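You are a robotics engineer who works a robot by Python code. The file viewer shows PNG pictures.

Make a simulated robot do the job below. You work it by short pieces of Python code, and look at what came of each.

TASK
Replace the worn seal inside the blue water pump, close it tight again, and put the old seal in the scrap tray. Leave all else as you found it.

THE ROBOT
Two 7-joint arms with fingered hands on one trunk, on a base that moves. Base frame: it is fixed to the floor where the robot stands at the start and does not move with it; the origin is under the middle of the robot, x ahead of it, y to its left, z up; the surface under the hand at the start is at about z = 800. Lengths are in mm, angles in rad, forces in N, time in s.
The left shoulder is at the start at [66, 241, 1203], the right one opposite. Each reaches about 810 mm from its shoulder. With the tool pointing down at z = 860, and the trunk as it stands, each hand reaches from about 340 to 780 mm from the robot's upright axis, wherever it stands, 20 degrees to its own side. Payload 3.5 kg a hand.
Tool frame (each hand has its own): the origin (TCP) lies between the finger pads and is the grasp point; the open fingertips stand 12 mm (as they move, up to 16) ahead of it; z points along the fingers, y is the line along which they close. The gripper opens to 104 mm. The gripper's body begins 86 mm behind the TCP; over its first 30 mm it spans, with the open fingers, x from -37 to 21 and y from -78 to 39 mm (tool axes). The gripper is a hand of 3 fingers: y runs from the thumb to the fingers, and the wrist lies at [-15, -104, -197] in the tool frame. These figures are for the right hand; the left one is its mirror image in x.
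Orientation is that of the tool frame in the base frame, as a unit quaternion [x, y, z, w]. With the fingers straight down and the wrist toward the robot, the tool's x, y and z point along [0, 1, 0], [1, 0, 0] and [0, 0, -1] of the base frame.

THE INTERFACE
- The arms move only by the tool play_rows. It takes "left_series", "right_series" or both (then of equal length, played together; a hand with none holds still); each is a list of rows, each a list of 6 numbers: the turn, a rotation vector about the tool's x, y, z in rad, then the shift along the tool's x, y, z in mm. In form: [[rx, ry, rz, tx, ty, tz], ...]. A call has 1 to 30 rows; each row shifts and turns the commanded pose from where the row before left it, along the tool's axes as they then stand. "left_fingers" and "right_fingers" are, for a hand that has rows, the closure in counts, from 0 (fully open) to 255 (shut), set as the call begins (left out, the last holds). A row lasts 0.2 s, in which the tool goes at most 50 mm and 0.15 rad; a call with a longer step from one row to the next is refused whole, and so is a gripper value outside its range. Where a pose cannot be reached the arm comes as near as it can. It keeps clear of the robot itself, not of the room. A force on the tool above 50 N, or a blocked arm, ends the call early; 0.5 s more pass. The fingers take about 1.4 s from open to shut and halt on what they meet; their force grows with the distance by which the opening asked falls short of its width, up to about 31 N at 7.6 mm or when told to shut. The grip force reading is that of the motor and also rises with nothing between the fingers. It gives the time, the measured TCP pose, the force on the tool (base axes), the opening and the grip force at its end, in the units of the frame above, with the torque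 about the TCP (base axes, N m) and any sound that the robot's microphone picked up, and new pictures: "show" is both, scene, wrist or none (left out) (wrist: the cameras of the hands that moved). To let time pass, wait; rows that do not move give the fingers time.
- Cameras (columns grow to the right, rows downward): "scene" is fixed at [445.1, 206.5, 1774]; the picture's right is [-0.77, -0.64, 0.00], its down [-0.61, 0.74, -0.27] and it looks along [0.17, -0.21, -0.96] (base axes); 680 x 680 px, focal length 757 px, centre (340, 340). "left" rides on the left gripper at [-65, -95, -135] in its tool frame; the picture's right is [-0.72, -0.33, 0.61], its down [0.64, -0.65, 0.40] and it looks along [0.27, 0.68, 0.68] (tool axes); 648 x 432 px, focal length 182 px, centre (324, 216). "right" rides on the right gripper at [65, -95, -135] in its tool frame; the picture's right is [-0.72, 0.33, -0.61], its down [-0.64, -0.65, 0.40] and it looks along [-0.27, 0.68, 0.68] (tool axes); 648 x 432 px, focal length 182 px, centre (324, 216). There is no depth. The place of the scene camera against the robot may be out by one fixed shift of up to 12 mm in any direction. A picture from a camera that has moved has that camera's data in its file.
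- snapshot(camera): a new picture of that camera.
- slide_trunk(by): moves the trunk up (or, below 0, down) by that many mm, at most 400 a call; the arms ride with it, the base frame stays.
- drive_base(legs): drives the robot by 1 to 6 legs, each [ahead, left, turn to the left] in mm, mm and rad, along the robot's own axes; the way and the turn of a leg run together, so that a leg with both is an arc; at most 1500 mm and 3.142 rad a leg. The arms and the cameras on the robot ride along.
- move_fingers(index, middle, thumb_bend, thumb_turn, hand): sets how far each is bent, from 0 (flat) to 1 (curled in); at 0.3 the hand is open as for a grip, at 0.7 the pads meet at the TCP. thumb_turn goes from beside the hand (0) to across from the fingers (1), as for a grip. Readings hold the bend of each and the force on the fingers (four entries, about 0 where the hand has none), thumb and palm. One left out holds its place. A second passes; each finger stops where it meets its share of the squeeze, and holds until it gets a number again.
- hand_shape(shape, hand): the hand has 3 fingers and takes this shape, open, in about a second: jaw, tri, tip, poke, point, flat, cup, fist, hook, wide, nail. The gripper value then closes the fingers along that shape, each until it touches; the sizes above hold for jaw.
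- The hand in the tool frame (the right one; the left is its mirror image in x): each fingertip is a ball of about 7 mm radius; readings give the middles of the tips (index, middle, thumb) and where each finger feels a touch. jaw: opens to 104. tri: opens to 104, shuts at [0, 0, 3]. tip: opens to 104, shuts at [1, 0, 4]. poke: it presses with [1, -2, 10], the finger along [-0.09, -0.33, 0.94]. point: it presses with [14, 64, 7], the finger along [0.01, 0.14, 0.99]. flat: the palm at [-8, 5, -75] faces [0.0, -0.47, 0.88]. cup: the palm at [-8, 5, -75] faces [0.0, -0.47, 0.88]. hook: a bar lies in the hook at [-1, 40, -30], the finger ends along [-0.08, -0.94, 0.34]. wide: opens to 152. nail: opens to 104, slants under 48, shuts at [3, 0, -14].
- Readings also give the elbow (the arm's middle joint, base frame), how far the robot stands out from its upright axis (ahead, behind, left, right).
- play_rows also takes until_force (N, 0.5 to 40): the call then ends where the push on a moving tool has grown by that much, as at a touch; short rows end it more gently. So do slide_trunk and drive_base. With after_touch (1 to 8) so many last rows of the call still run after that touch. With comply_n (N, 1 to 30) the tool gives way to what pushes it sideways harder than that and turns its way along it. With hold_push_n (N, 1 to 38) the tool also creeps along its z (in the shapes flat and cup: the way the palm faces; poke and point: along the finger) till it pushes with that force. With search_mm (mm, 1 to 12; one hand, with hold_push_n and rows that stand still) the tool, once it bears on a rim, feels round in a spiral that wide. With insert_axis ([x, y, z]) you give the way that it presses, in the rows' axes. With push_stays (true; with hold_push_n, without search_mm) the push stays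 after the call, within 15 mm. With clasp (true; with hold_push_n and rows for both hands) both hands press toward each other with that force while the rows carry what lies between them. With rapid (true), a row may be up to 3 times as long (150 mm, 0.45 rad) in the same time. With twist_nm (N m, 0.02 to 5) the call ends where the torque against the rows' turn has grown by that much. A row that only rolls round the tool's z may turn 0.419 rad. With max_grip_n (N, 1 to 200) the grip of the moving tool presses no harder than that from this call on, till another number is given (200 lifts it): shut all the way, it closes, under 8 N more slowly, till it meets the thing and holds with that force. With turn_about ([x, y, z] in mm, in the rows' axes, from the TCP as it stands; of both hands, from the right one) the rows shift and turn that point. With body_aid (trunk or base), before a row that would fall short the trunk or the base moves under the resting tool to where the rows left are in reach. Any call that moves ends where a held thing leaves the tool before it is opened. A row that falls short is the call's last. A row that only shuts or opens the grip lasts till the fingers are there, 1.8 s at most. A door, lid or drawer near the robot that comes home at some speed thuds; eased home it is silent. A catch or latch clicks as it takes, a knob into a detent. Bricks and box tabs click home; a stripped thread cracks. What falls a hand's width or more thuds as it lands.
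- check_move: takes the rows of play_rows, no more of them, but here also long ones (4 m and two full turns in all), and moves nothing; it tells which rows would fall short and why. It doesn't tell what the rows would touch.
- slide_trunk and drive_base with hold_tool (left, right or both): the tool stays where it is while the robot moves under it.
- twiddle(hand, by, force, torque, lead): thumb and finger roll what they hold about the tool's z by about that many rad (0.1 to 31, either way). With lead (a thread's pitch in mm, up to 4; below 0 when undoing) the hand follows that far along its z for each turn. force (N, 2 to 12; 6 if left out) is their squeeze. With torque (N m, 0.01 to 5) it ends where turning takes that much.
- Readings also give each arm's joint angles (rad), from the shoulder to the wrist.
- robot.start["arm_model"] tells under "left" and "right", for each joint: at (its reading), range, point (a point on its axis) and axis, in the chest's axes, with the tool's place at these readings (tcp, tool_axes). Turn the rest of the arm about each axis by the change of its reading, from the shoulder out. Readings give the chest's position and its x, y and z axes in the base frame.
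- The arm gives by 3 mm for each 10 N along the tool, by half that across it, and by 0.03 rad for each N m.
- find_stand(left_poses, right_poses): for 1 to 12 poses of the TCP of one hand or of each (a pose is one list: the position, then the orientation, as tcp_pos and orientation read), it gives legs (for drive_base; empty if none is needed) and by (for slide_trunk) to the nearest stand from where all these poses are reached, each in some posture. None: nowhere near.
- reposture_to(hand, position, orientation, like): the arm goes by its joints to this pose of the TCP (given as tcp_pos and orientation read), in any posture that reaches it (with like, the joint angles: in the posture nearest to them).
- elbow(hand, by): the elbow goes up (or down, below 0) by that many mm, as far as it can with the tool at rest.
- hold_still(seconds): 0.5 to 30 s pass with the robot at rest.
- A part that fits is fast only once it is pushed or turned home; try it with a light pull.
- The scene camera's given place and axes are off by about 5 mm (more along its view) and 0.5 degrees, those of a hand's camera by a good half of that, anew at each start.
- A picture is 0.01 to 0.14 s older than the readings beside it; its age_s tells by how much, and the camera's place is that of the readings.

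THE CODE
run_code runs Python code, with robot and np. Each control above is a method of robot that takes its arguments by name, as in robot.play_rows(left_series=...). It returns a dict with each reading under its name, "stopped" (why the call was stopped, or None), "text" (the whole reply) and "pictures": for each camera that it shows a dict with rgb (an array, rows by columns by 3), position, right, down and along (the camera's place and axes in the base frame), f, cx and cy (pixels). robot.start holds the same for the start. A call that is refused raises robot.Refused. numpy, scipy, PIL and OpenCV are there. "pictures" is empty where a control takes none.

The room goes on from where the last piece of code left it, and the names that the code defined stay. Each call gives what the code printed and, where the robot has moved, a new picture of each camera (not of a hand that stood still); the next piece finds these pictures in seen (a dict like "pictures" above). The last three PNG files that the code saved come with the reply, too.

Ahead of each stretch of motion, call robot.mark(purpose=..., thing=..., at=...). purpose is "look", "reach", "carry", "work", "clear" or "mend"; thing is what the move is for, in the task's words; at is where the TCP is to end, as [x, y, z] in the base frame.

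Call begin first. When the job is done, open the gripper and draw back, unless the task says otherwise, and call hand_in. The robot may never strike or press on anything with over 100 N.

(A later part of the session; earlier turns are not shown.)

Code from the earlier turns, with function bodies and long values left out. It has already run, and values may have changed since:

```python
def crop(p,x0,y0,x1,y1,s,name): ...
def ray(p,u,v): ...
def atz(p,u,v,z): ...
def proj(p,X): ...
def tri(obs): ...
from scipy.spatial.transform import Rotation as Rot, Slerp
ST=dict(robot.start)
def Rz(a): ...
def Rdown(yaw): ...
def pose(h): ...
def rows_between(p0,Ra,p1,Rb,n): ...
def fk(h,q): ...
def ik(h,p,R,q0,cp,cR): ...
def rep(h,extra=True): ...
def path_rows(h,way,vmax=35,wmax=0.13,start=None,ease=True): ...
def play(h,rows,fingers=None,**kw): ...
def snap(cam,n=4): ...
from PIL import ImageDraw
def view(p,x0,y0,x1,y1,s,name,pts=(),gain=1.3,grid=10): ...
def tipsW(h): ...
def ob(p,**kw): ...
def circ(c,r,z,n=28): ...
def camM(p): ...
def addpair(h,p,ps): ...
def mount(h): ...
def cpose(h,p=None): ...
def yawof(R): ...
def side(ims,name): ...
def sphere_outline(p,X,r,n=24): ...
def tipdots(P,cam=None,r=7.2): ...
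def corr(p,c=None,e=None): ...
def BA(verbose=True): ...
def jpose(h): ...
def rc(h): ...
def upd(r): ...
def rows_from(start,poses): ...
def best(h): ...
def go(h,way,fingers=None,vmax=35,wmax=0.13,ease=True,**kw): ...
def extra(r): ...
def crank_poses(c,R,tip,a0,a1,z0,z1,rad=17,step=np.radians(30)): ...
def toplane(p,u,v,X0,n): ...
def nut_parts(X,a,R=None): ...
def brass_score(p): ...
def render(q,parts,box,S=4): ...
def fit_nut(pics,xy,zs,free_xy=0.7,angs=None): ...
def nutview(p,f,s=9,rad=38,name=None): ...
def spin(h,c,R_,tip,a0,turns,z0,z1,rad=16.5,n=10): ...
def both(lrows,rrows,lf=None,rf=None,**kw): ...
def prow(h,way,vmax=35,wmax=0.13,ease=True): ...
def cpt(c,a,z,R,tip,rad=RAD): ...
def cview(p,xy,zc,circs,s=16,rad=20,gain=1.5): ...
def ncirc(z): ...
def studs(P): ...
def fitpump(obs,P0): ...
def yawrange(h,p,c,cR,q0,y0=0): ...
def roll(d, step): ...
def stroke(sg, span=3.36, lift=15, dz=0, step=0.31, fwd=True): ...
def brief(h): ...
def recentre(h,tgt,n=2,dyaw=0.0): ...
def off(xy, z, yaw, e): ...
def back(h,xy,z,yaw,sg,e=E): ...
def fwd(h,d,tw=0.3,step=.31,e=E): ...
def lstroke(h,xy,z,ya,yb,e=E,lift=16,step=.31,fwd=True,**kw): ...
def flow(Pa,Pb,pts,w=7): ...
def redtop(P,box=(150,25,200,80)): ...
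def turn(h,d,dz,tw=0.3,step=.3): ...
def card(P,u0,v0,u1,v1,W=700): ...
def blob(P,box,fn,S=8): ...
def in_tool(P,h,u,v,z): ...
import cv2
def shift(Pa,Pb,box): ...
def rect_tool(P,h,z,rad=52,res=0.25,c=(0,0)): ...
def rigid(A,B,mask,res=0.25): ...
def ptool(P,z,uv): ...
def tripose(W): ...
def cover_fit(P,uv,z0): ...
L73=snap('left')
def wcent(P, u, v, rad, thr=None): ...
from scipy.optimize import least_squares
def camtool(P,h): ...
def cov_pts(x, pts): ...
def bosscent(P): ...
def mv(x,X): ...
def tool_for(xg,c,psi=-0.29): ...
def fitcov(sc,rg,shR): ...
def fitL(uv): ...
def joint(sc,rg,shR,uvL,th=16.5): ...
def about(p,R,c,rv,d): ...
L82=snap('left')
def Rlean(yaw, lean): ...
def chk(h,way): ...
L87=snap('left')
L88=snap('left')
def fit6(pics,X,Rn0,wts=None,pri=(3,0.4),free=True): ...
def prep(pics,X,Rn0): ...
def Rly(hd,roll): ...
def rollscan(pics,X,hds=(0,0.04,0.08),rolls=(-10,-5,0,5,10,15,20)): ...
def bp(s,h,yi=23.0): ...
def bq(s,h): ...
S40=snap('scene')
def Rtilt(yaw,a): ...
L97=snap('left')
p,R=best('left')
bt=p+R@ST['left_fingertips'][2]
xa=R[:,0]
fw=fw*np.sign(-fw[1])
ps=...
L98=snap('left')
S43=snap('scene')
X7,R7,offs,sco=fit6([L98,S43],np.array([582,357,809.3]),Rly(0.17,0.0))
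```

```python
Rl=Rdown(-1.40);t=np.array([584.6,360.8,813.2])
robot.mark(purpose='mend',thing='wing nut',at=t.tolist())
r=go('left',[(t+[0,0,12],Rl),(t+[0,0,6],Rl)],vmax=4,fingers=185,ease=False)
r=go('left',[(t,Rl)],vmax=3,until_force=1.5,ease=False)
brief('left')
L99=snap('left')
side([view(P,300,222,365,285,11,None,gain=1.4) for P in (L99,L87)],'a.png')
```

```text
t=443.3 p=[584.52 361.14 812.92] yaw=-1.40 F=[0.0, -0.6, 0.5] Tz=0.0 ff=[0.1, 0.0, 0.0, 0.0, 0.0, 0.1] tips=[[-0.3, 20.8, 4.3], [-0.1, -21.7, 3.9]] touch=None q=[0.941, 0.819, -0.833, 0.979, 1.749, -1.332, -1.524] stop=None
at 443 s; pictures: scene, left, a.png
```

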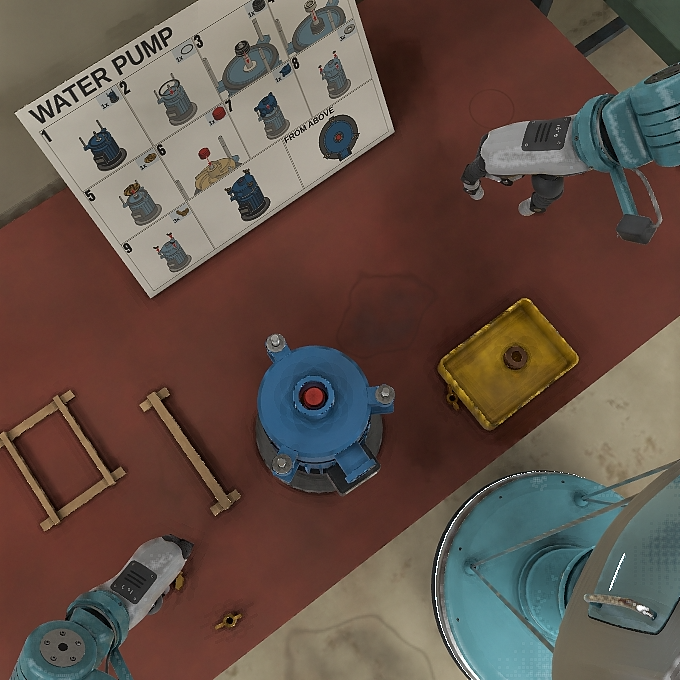

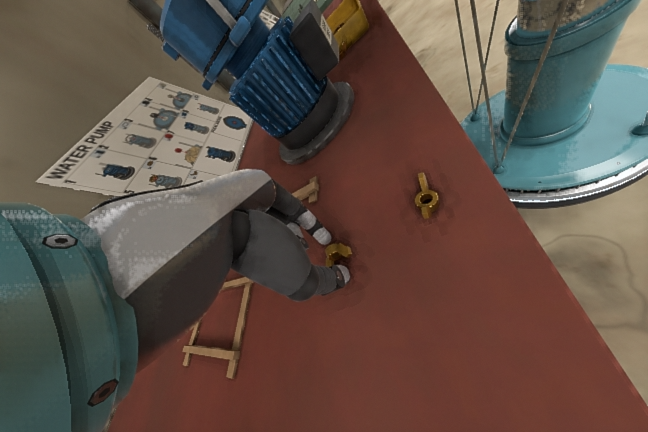

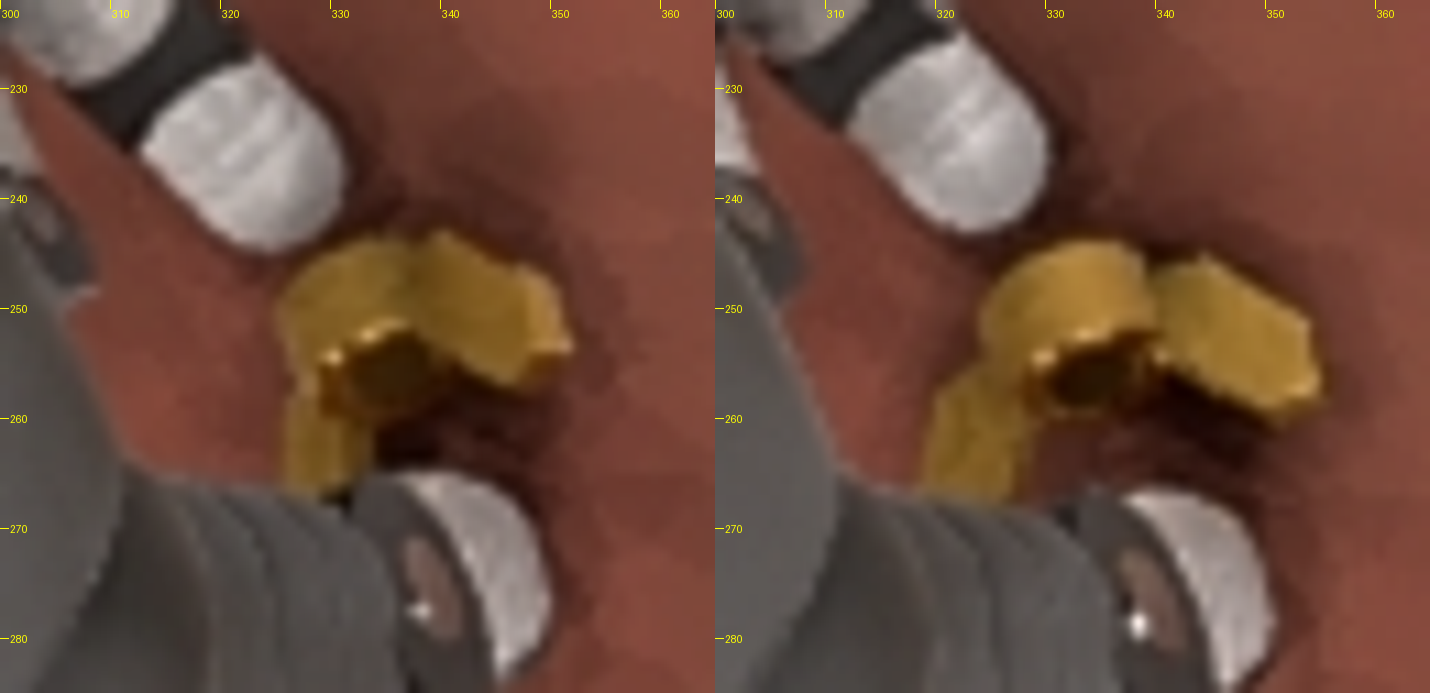

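```python
r=play('left',[[0,0,0,-1.2,0,-0.2]],fingers=200)
r=play('left',[[0]*6,[0]*6],fingers=255,max_grip_n=4)
brief('left')
FE=np.array([596.9,279.3,801.5]);dF=np.array([0.225,0.974,0]);Rf=Rdown(-1.80)
t=FE+21.75*dF+[1.3,0,11.5]
robot.mark(purpose='mend',thing='wing nut',at=t.tolist())
p,R=best('left')
r=go('left',[(p+[0,0,10],R),(t+[-3,12,11],Rf),(t+[0,0,5],Rf)],vmax=12,wmax=0.08)
brief('left')
L100=snap('left');S44=snap('scene')
q=corr(L100,e=np.zeros(6))
view(L100,295,205,375,285,11,'a.png',gain=1.4,pts=[[601.9,278.4,803.7],[591.8,280.4,803.7],[587,268,808]])
```

```text
t=445.5 p=[583.86 360.85 812.4 ] yaw=-1.40 F=[0.4, -0.1, -0.1] Tz=-0.01 ff=[2.8, 0.1, 0.0, 0.1, 2.6, 0.1] tips=[[-0.8, 6.9, 4.0], [0.2, -10.5, 2.3]] touch=[[0.4, 3.9, 1.1], None, [0.0, -4.4, -0.2]] q=[0.937, 0.82, -0.833, 0.988, 1.749, -1.328, -1.518] stop=None
t=447.8 p=[602.95 299.53 818.49] yaw=-1.79 F=[-0.7, -0.1, -0.2] Tz=-0.04 ff=[3.0, 0.1, 0.0, 0.0, 2.7, 0.1] tips=[[-0.8, 6.9, 4.0], [0.2, -10.5, 2.3]] touch=[[0.6, 3.6, 0.3], None, [-0.4, -4.2, 0.3]] q=[1.126, 0.565, -0.923, 0.716, 1.653, -1.55, -1.815] stop=None
at 448 s; pictures: scene, left, a.png
```

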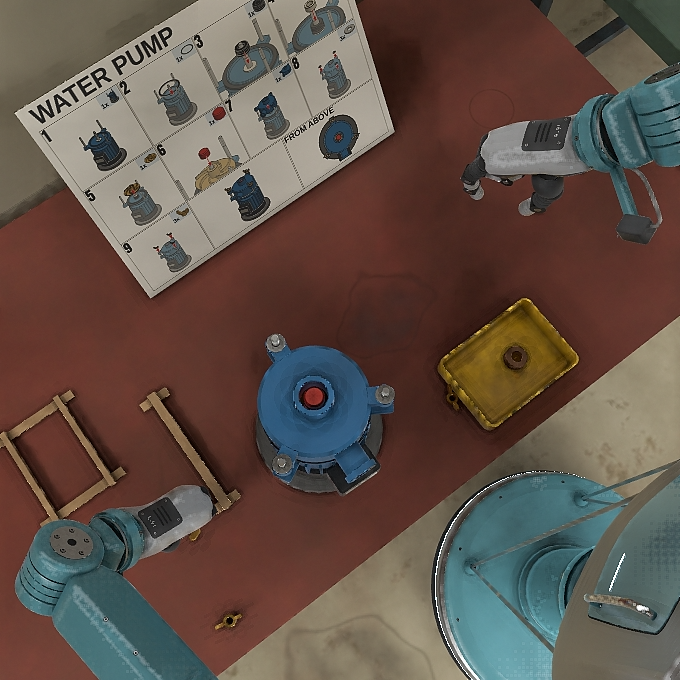

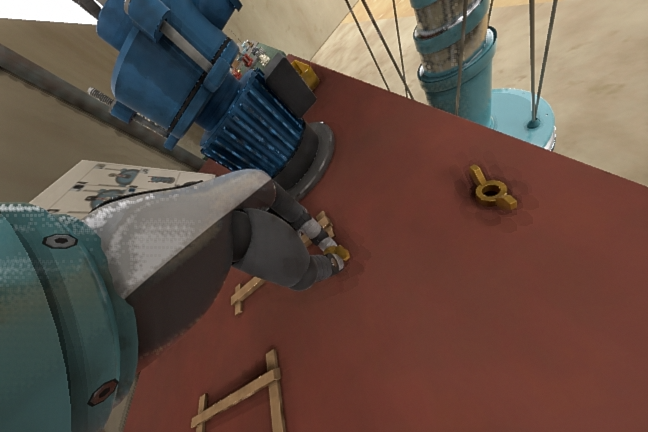

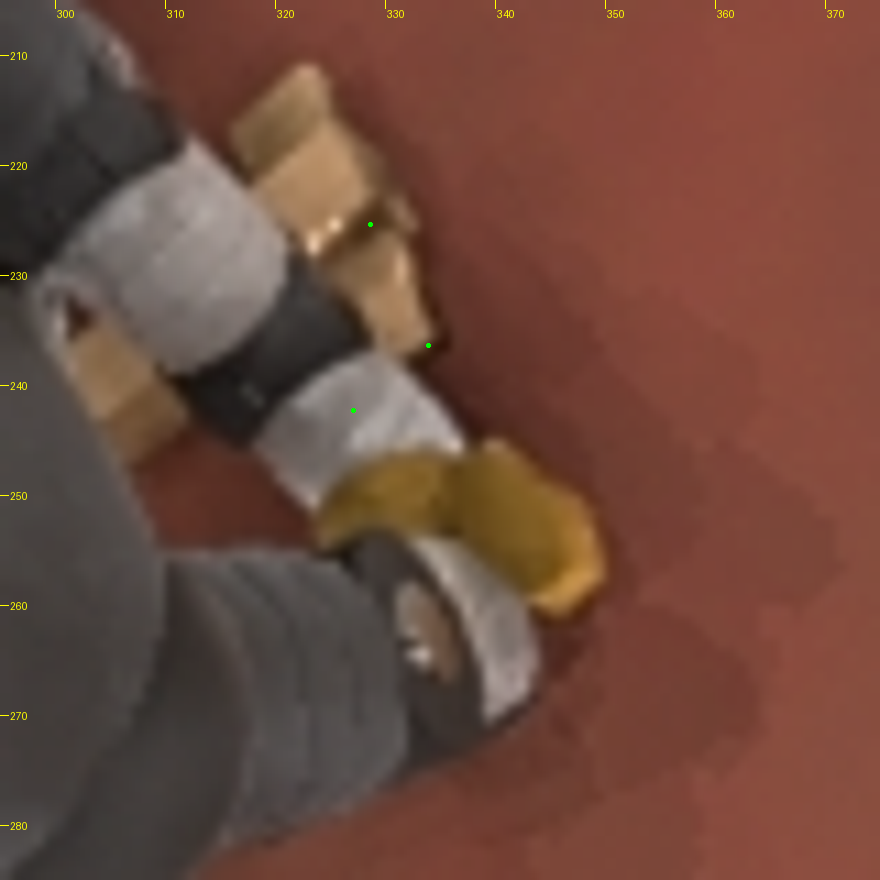

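```python
p,R=best('left')
fc=in_tool(L100,'left',334.3,236.6,p[2]-803.7);print('foot corner in tool',fc)
dx=(fc[0]+5.1)-(-1.5);print(dx)
t=p+R@[dx,0,0];t[2]=812.9
r=go('left',[(t,Rf)],vmax=2.5,until_force=1.5,ease=False)
r=play('left',[[0]*6,[0]*6],fingers=208)
brief('left')
L101=snap('left')
p,R=best('left');Rs_=Rtilt(-1.80,-0.08)
def thumb_at(s,h): return FE*[0,0,1]+np.r_[(p+R@[0,0,0])[:2],0]+(s-s_now)*dF+[0,0,h]-Rs_@[0,-17.5,3.2]
s_now=fc[1];print(s_now)
rows=rows_from((p,R),[(thumb_at(s_now+17.5,11),Rtilt(-1.8,-0.04)),(thumb_at(s_now+17,14),Rs_),(thumb_at(s_now+12,14),Rs_),(thumb_at(s_now+6,14),Rs_),(thumb_at(0,18),Rs_)])
print(robot.check_move(left_series=rows)['text'])
view(L101,295,205,375,285,11,'a.png',gain=1.4)
```

```text
foot corner in tool [-6.31 21.76 14.79]
0.2851964721983915
t=450.4 p=[603.29 300.62 812.54] yaw=-1.80 F=[-0.3, -0.4, 1.0] Tz=0.03 ff=[0.0, 0.0, 0.0, 0.1, 0.1, 0.0] tips=[[-0.4, 15.7, 3.7], [0.0, -17.6, 3.5]] touch=None q=[1.129, 0.545, -0.922, 0.663, 1.655, -1.555, -1.859] stop=None
21.755218573227737
every row is in reach
left fingertips at the last pose, as now bent (base frame): [[591.0, 247.0, 822.0], [605.0, 269.0, 872.0], [599.0, 279.0, 820.0]]
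at 450 s; pictures: scene, left, a.png
```

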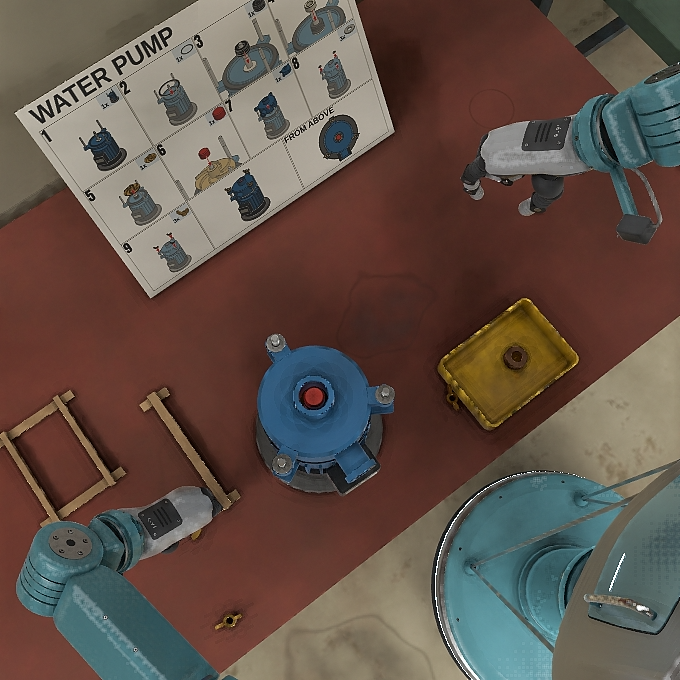

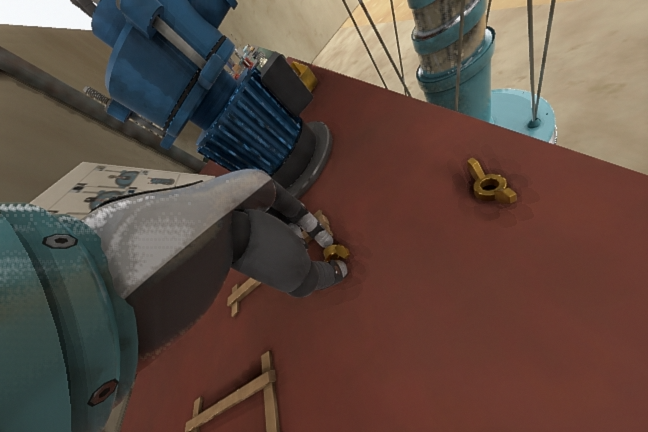

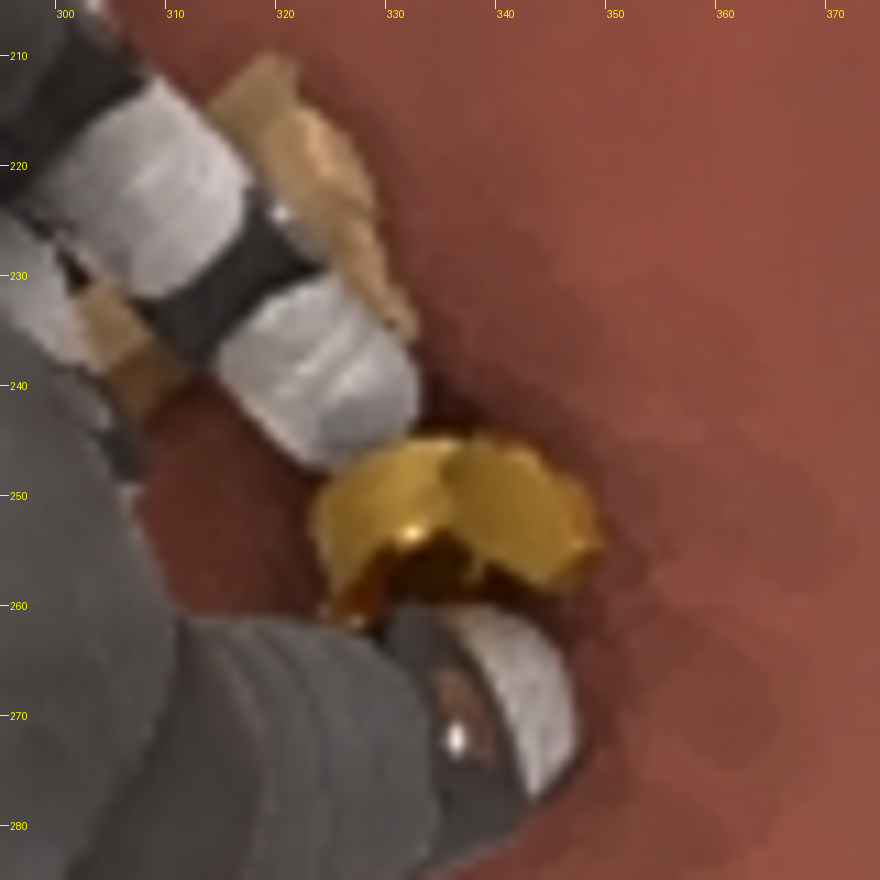

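```python
p,R=best('left');s_now=22.0
path=[(39,10.5),(37.5,13),(33,13),(28,13),(23,13),(19.5,13.2),(16.5,13.8),(13.5,16.5),(10.5,18.6),(7.5,20),(4.5,20.8),(1.5,21),(-1.5,20.8),(-4,20.6),(-4.5,24),(-3,32)]
ps=[(thumb_at(s,h),Rtilt(-1.8,-0.04) if i==0 else Rs_) for i,(s,h) in enumerate(path)]
r=play('left',rows_from((p,R),ps))
brief('left')
L102=snap('left');S45=snap('scene')
side([view(L102,295,215,375,295,9,None,gain=1.4),view(S45,185,480,245,545,11,None,gain=1.4)],'a.png')
```

```text
t=454.0 p=[592.93 260.32 839.45] yaw=-1.80 F=[-0.2, 0.1, 0.5] Tz=0.0 ff=[0.0, 0.0, 0.0, 0.0, 0.0, 0.0] tips=[[-0.4, 15.7, 3.7], [0.0, -17.6, 3.5]] touch=None q=[1.089, 0.602, -0.916, 0.894, 1.751, -1.541, -1.7] stop=None
at 454 s; pictures: scene, left, a.png
```

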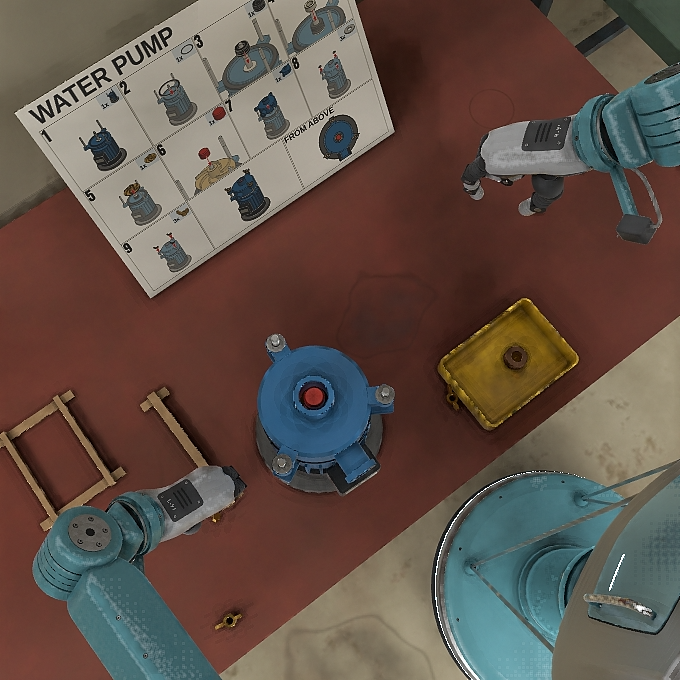

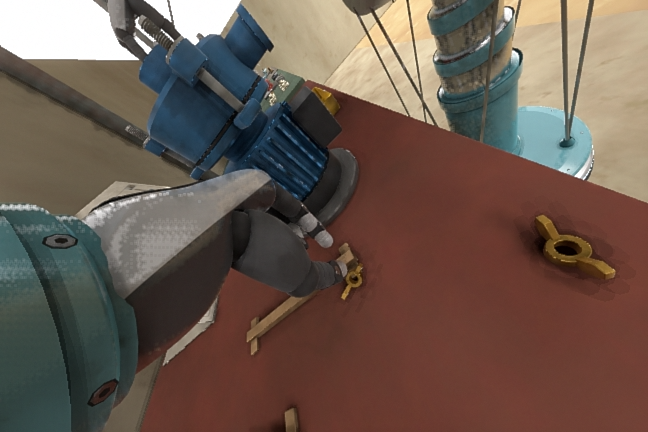

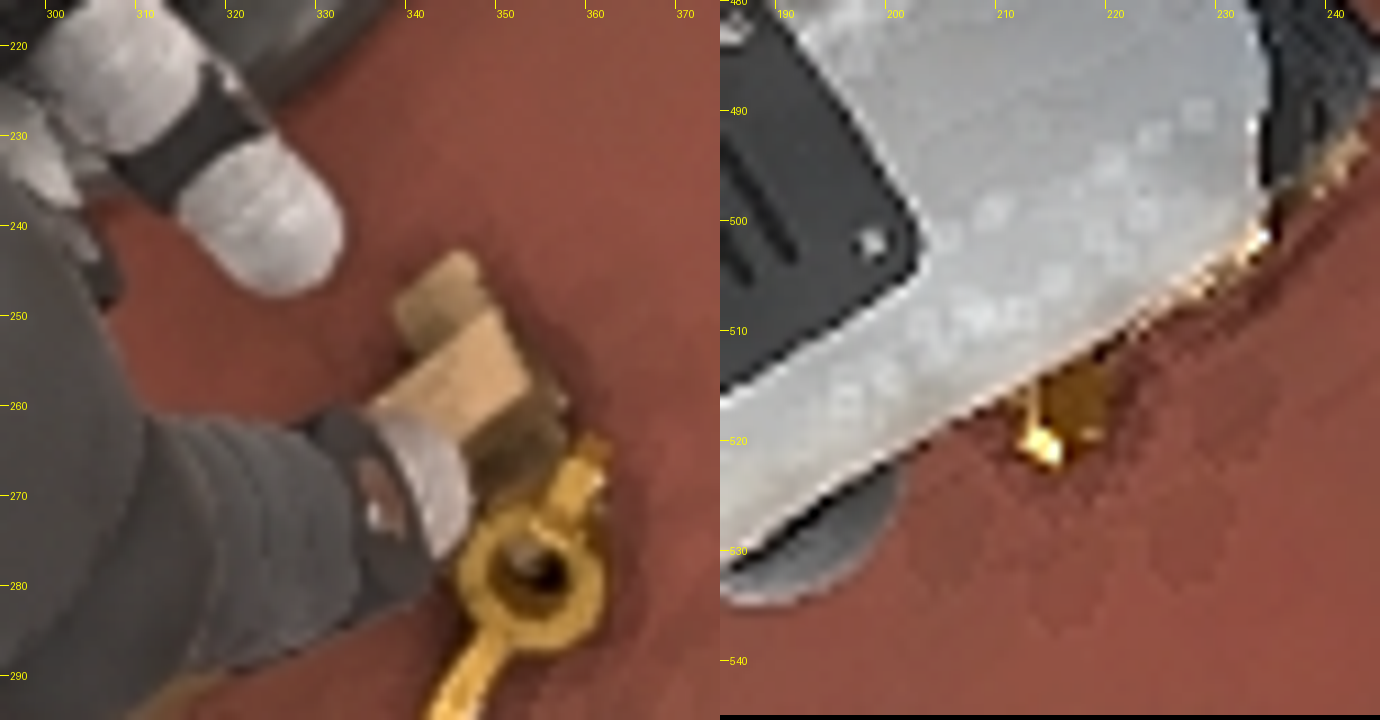

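```python
def Rup(a,tilt,tdir):  # wings heading a, axis leaning by tilt toward heading tdir
    return Rot.from_rotvec(tilt*np.array([-np.sin(tdir),np.cos(tdir),0])).as_matrix()@Rot.from_rotvec([0,0,a]).as_matrix()
q=corr(L102,e=np.zeros(6));c=atz(q,353.8,279,813);print(c)
best_=None
for tl in (0.2,0.5):
    R0_=Rup(0.15,tl,1.35);out=fit6([L102,S45],c-9.5*R0_[:,2],R0_);print(out)
    if best_ is None or out[3]>best_[3]:best_=out
X8,R8,_,_=fit6([L102,S45],best_[0],best_[1]);print(X8,R8)
view(L102,325,250,380,310,14,'a.png',gain=1.4)
```

```text
[595.49 281.2  813.  ]
(array([595.65, 277.16, 806.04]), array([[ 0.9 , -0.36,  0.25],
       [ 0.26,  0.89,  0.37],
       [-0.35, -0.27,  0.9 ]]), array([ 0.4, -1.3, -0.5, -0.1]), np.float64(329.15266892377906))
(array([594.98, 276.2 , 804.86]), array([[ 0.9 , -0.32,  0.29],
       [ 0.17,  0.88,  0.44],
       [-0.39, -0.35,  0.85]]), array([-0.2, -1.1, -0.7, -0.5]), np.float64(331.8851276340331))
[595.31 276.13 805.35] [[ 0.9  -0.33  0.28]
 [ 0.2   0.89  0.4 ]
 [-0.39 -0.3   0.87]]
at 454 s; pictures: fit.png, a.png
```

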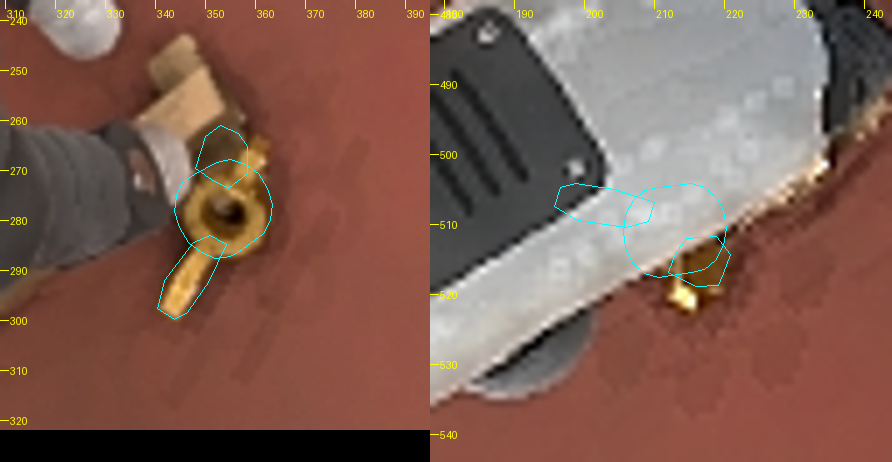

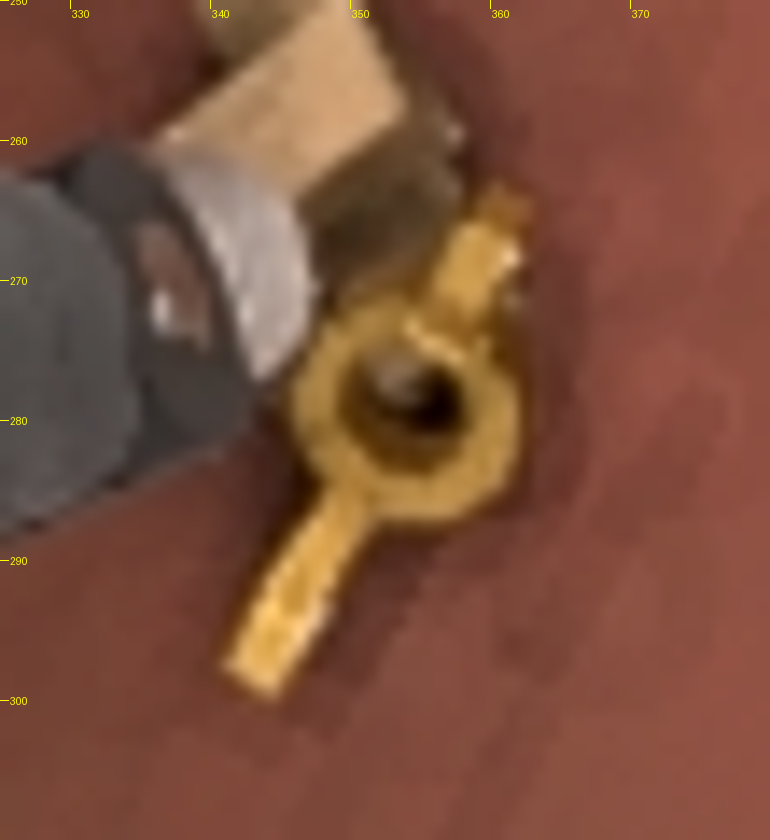

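```python
def ptfit(obs,X,R0_,zprior=None):
    def f(x):
        Rn_=Rot.from_rotvec(x[3:]).as_matrix()@R0_;e=[]
        for q,m,uv in obs: e+=list(proj(q,X+x[:3]+Rn_@np.array(m,float))-uv)
        if zprior is not None:
            low=X[2]+x[2]-7.8*np.sqrt(max(1e-9,1-Rn_[2,2]**2)); e.append((low-zprior)/1.0)
        return np.array(e)
    s=least_squares(f,np.zeros(6));return X+s.x[:3],Rot.from_rotvec(s.x[3:]).as_matrix()@R0_,np.round(s.fun,1)
ql=corr(L102,e=np.zeros(6));qs=corr(S45)
X9,R9,res=ptfit([(ql,(0,0,9.5),(354,279.2)),(ql,(14,0,18.4),(343.8,296.2)),(ql,(-14,0,18.4),(358.5,267.7)),(qs,(-14,0,18.4),(214.2,520.7))],np.array([595,277,805.]),Rup(0.2,0.5,1.6),801.3)
print(X9,R9,res)
print('near wing',X9+R9@[-13.3,0,13],'far wing',X9+R9@[13.3,0,13])
def overlay(pics,X,Rn_,name='fit.png',rad=42,W=520):
    ims=[]
    for p in pics:
        q=corr(p,e=np.zeros(6)) if p['cam']!='scene' else corr(p);c=proj(q,X+Rn_@[0,0,9]);r_=int(rad*q['f']/((X-q['position'])@q['along']));b=(int(c[0])-r_,int(c[1])-r_,int(c[0])+r_,int(c[1])+r_)
        S=W/(2*r_);im=view(q,*b,S,None,gain=1.4);d=ImageDraw.Draw(im)
        for P in nut_parts(X,0,Rn_):
            h=cv2.convexHull(((proj(q,P)-b[:2])*S).astype(np.float32))[:,0];d.line([tuple(v) for v in np.r_[h,h[:1]]],fill='cyan')
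        ims.append(im)
    side(ims,name)
overlay([L102,S45],X9,R9)
```

```text
[594.17 277.1  805.44] [[ 0.96 -0.22  0.16]
 [ 0.11  0.86  0.5 ]
 [-0.25 -0.47  0.85]] [-0.2  0.4  0.2 -0.3 -0.8  0.8  1.3  1.   0. ]
near wing [583.48 282.13 819.8 ] far wing [609.06 285.13 813.15]
at 454 s; pictures: fit.png
```

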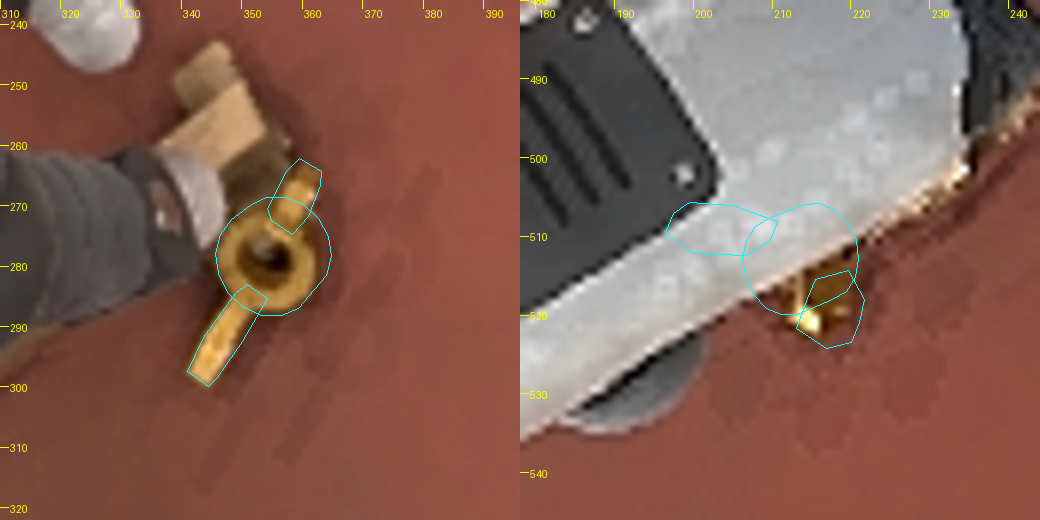

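```python
Rw_=Rdown(-1.39);t=np.array([608.0,279.0,821.0])
robot.mark(purpose='reach',thing='wing nut',at=t.tolist())
p,R=best('left')
r=go('left',[(p+[4,6,4],Rdown(-1.65)),(t+[0,3,20],Rw_),(t+[0,3,8],Rw_),(t+[0,3,0],Rw_)],vmax=8,wmax=0.1,fingers=195)
brief('left')
L103=snap('left');S46=snap('scene')
overlay([L103,S46],X9,R9,W=700)
```

```text
t=456.1 p=[608.57 281.57 820.04] yaw=-1.39 F=[-0.6, -0.3, -0.2] Tz=0.01 ff=[0.0, 0.0, 0.0, 0.0, 0.0, 0.0] tips=[[-1.0, 19.6, 3.7], [-0.3, -19.8, 2.9]] touch=None q=[0.979, 0.712, -0.876, 1.089, 1.649, -1.258, -1.3] stop=None
at 456 s; pictures: scene, left, fit.png
```

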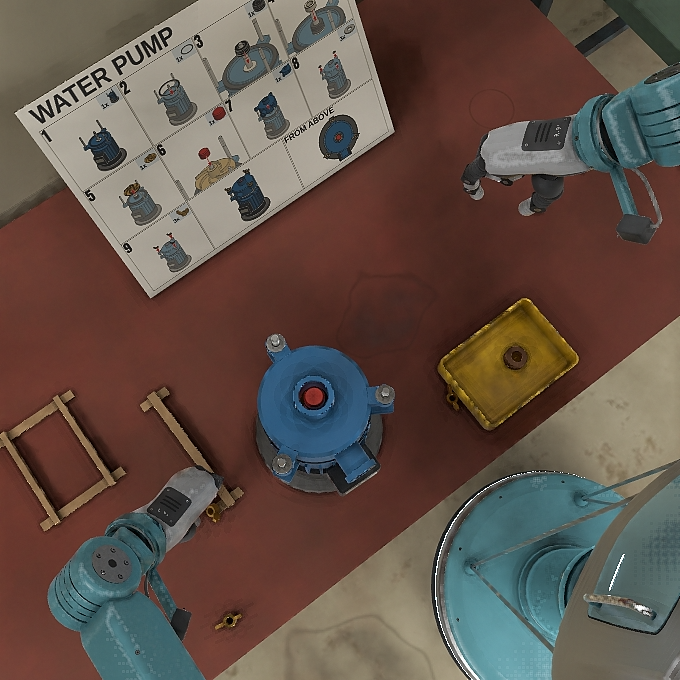

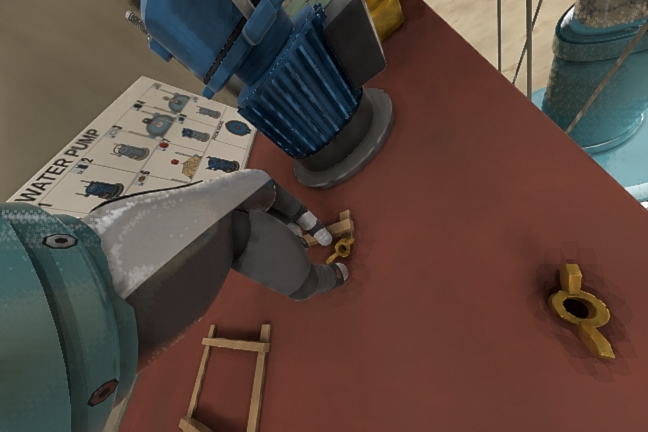

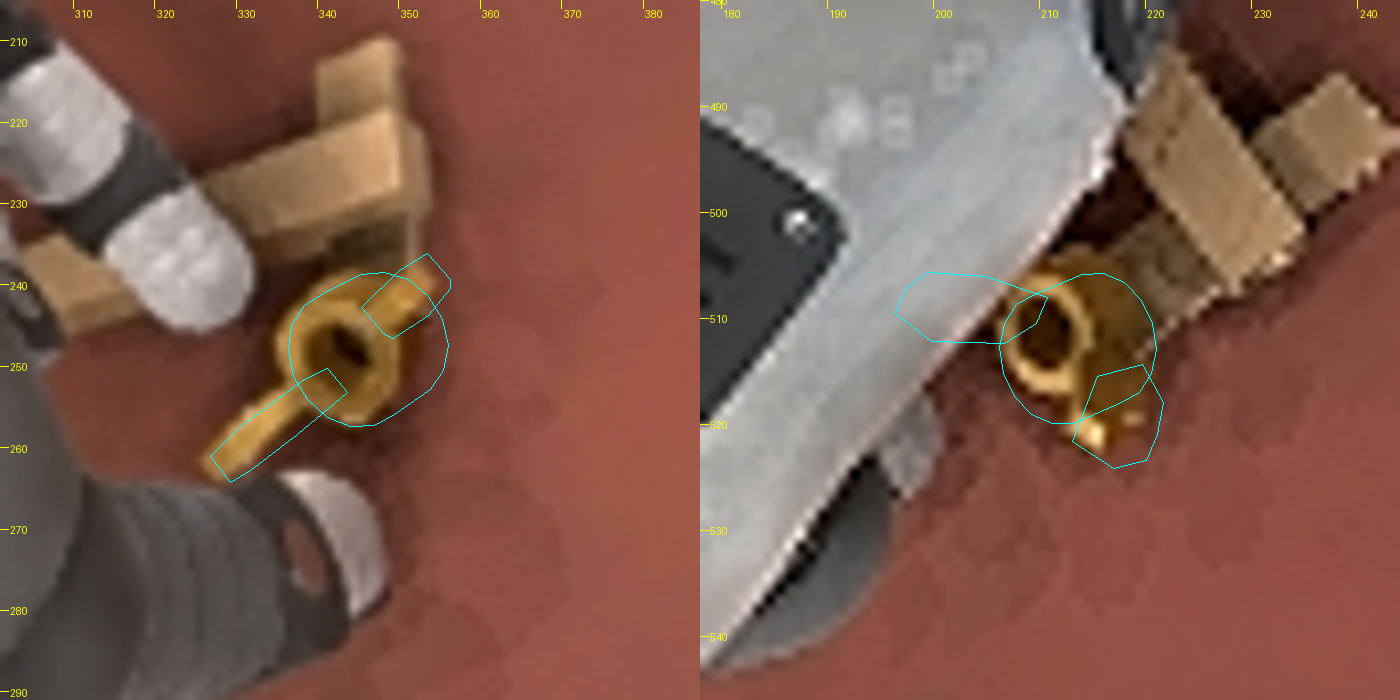

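```python
ql=corr(L103,e=np.zeros(6));ql2=corr(L102,e=np.zeros(6))
obs=[(ql,(0,0,9.5),(342.2,249)),(ql,(14,0,18.4),(329.8,259.8)),(ql,(-14,0,18.4),(350,241.5)),(qs,(0,0,9.5),(210.8,511.3)),(qs,(-14,0,18.4),(214.3,520.5)),(ql2,(0,0,9.5),(354,279.2)),(ql2,(14,0,18.4),(343.8,296.2)),(ql2,(-14,0,18.4),(358.5,267.7))]
X9,R9,res=ptfit(obs,X9,R9,801.3);print(X9,R9,res,np.degrees(np.arccos(R9[2,2])))
print('near wing',X9+R9@[-13.3,0,13],'far wing',X9+R9@[13.3,0,13])
print('foot corner',atz(qs,219.7,512.5,803.7),'beam corner',atz(qs,228.3,507.5,808),atz(ql,349.5,227,808))
print(cpose('left',L103)[0],best('left')[0])
overlay([L103,S46],X9,R9,W=700)
```

```text
[595.71 275.32 805.34] [[ 0.97 -0.22  0.09]
 [ 0.13  0.81  0.57]
 [-0.2  -0.54  0.82]] [ 0.8 -0.4 -0.4  0.9 -0.3  0.4  0.7  1.3  1.8  0.6 -1.3  0.2 -0.3 -0.4 -0.6  0.8 -0.4] 35.10296561870076
near wing [583.98 281.   818.61] far wing [609.83 284.4  813.34]
foot corner [590.25 274.72 803.7 ] beam corner [585.42 263.02 808.  ] [585.65 260.2  808.  ]
[608.49 281.57 820.4 ] [608.57 281.57 820.04]
at 456 s; pictures: fit.png
```

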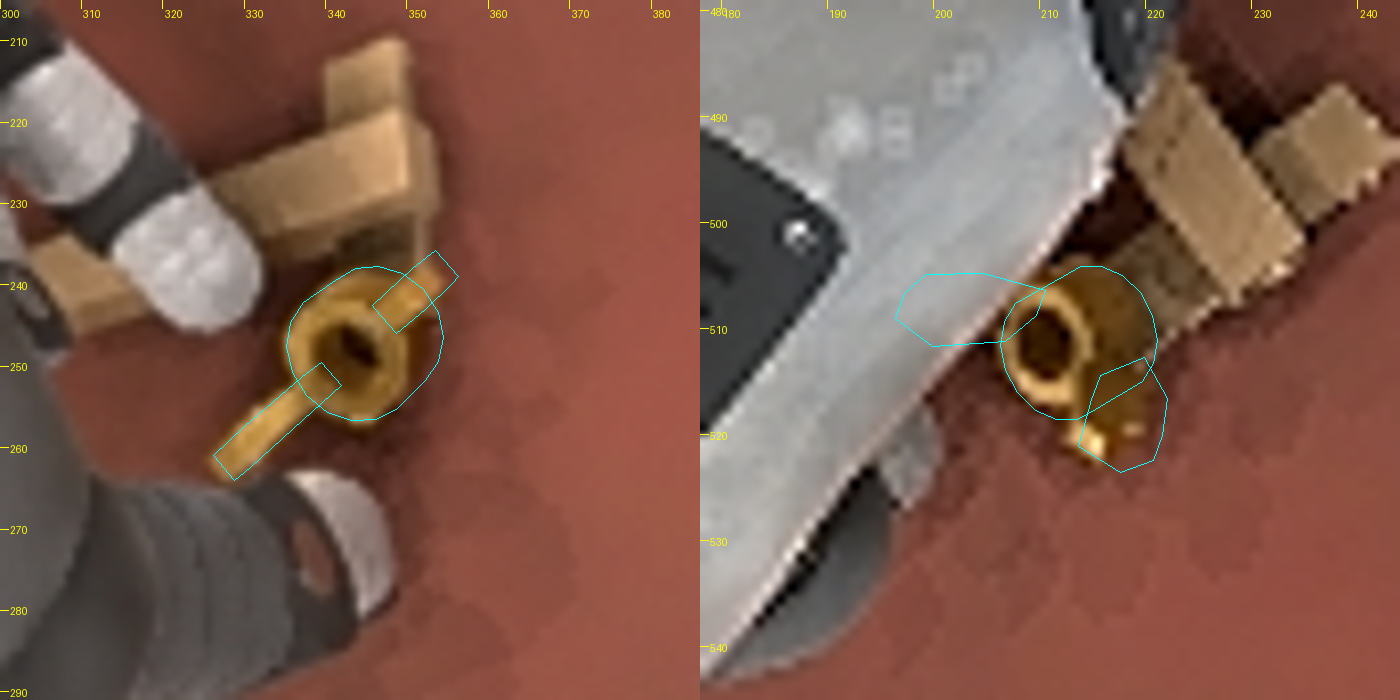

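```python
xw_=R9[:,0];Rn2=Rot.from_rotvec(xw_*np.radians(18)).as_matrix()@R9;print(Rn2)
Rp=np.c_[Rn2[:,0],-Rn2[:,1],-Rn2[:,2]];print(np.linalg.det(Rp))
Wc=X9+R9@[13.2,0,13.3]+[0.7,1.0,0];t=Wc-Rp@[-0.6,0,3.3];print(Wc,t,[t+Rp@[0,y,3.3] for y in (15,-15)])
rows=prow('left',[(t+[0,0,3],Rp),(t,Rp)],vmax=3,wmax=0.1,ease=False);print(robot.check_move(left_series=rows)['text'])
r=play('left',rows,fingers=212,until_force=2)
brief('left')
L104=snap('left');S47=snap('scene')
overlay([L104,S47],X9,R9,W=700)
```

```text
[[ 0.97 -0.18  0.15]
 [ 0.13  0.95  0.29]
 [-0.2  -0.26  0.94]]
1.0000000000000007
[610.46 285.56 813.61] [611.56 286.59 816.6 ] [array([613.72, 271.4 , 817.39]), array([608.37, 299.87, 809.58])]
every row is in reach
left fingertips at the last pose, as now bent (base frame): [[614.0, 267.0, 818.0], [627.0, 305.0, 858.0], [608.0, 304.0, 809.0]]
t=457.8 p=[610.41 284.97 817.98] yaw=-1.39 F=[-0.2, -0.5, 0.0] Tz=0.02 ff=[0.1, 0.1, 0.0, 0.0, 0.0, 0.1] tips=[[0.3, 15.7, 4.1], [-0.1, -16.8, 2.4]] touch=None q=[1.183, 0.443, -0.853, 0.262, 1.861, -1.562, -1.756] stop=None
at 458 s; pictures: scene, left, fit.png
```

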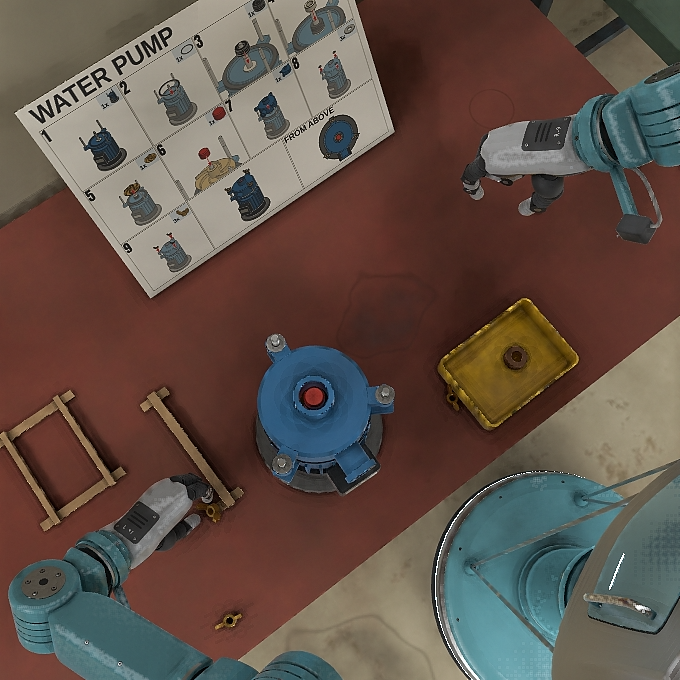

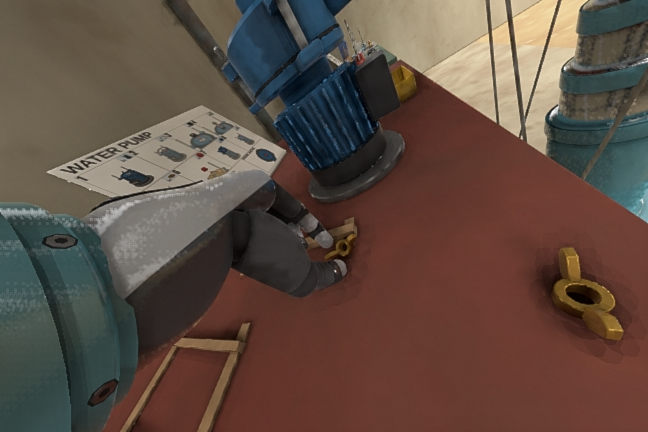

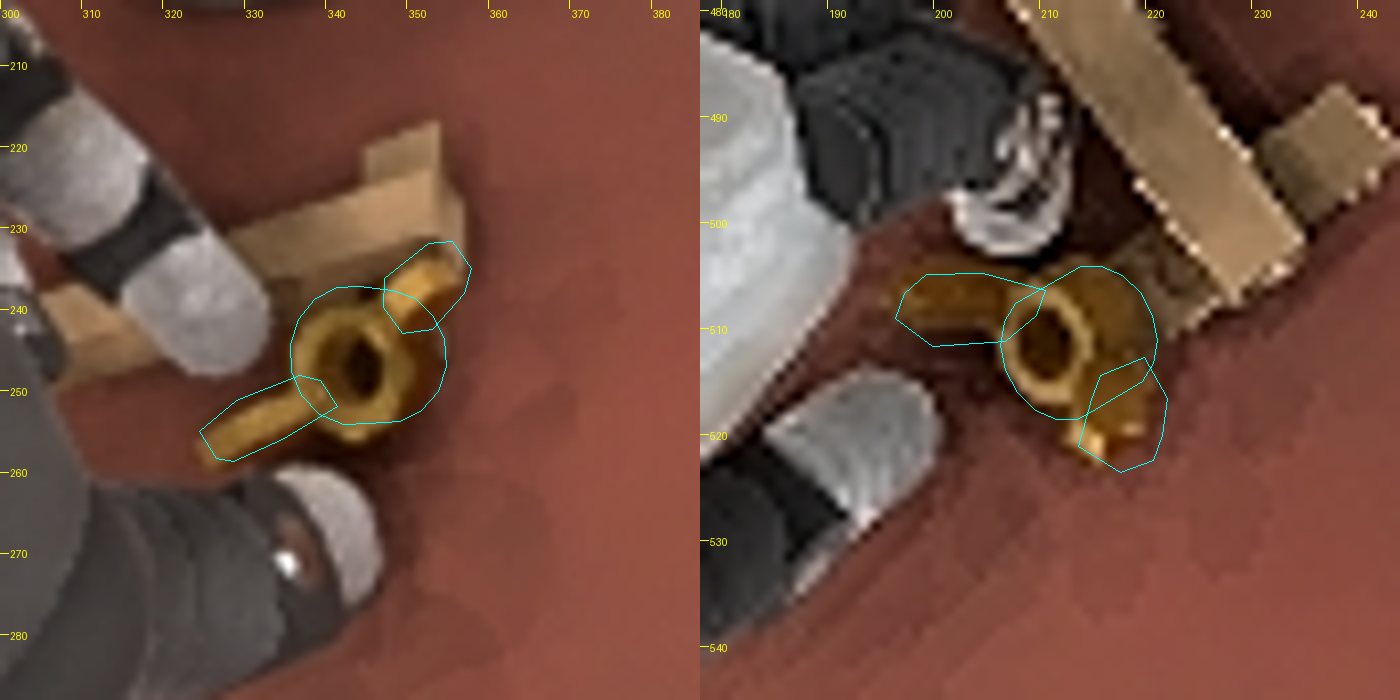

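```python
r=play('left',[[0,0,0,0,0,1.2]])
r=play('left',[[0]*6,[0]*6],fingers=255,max_grip_n=6)
brief('left')
L105=snap('left');S48=snap('scene')
side([view(L105,305,220,375,280,10,None,gain=1.4),view(S48,180,480,245,540,10,None,gain=1.4)],'a.png')
```

```text
t=460.2 p=[608.96 284.73 816.66] yaw=-1.39 F=[-0.1, 0.1, -0.6] Tz=0.0 ff=[5.6, 0.1, 0.0, 0.0, 5.8, 0.1] tips=[[-0.9, 5.9, 4.2], [0.3, -7.8, 3.1]] touch=[[-1.0, 1.1, 4.2], None, [-1.2, -2.0, 3.1]] q=[1.169, 0.456, -0.852, 0.295, 1.862, -1.557, -1.74] stop=None
at 460 s; pictures: scene, left, a.png
```

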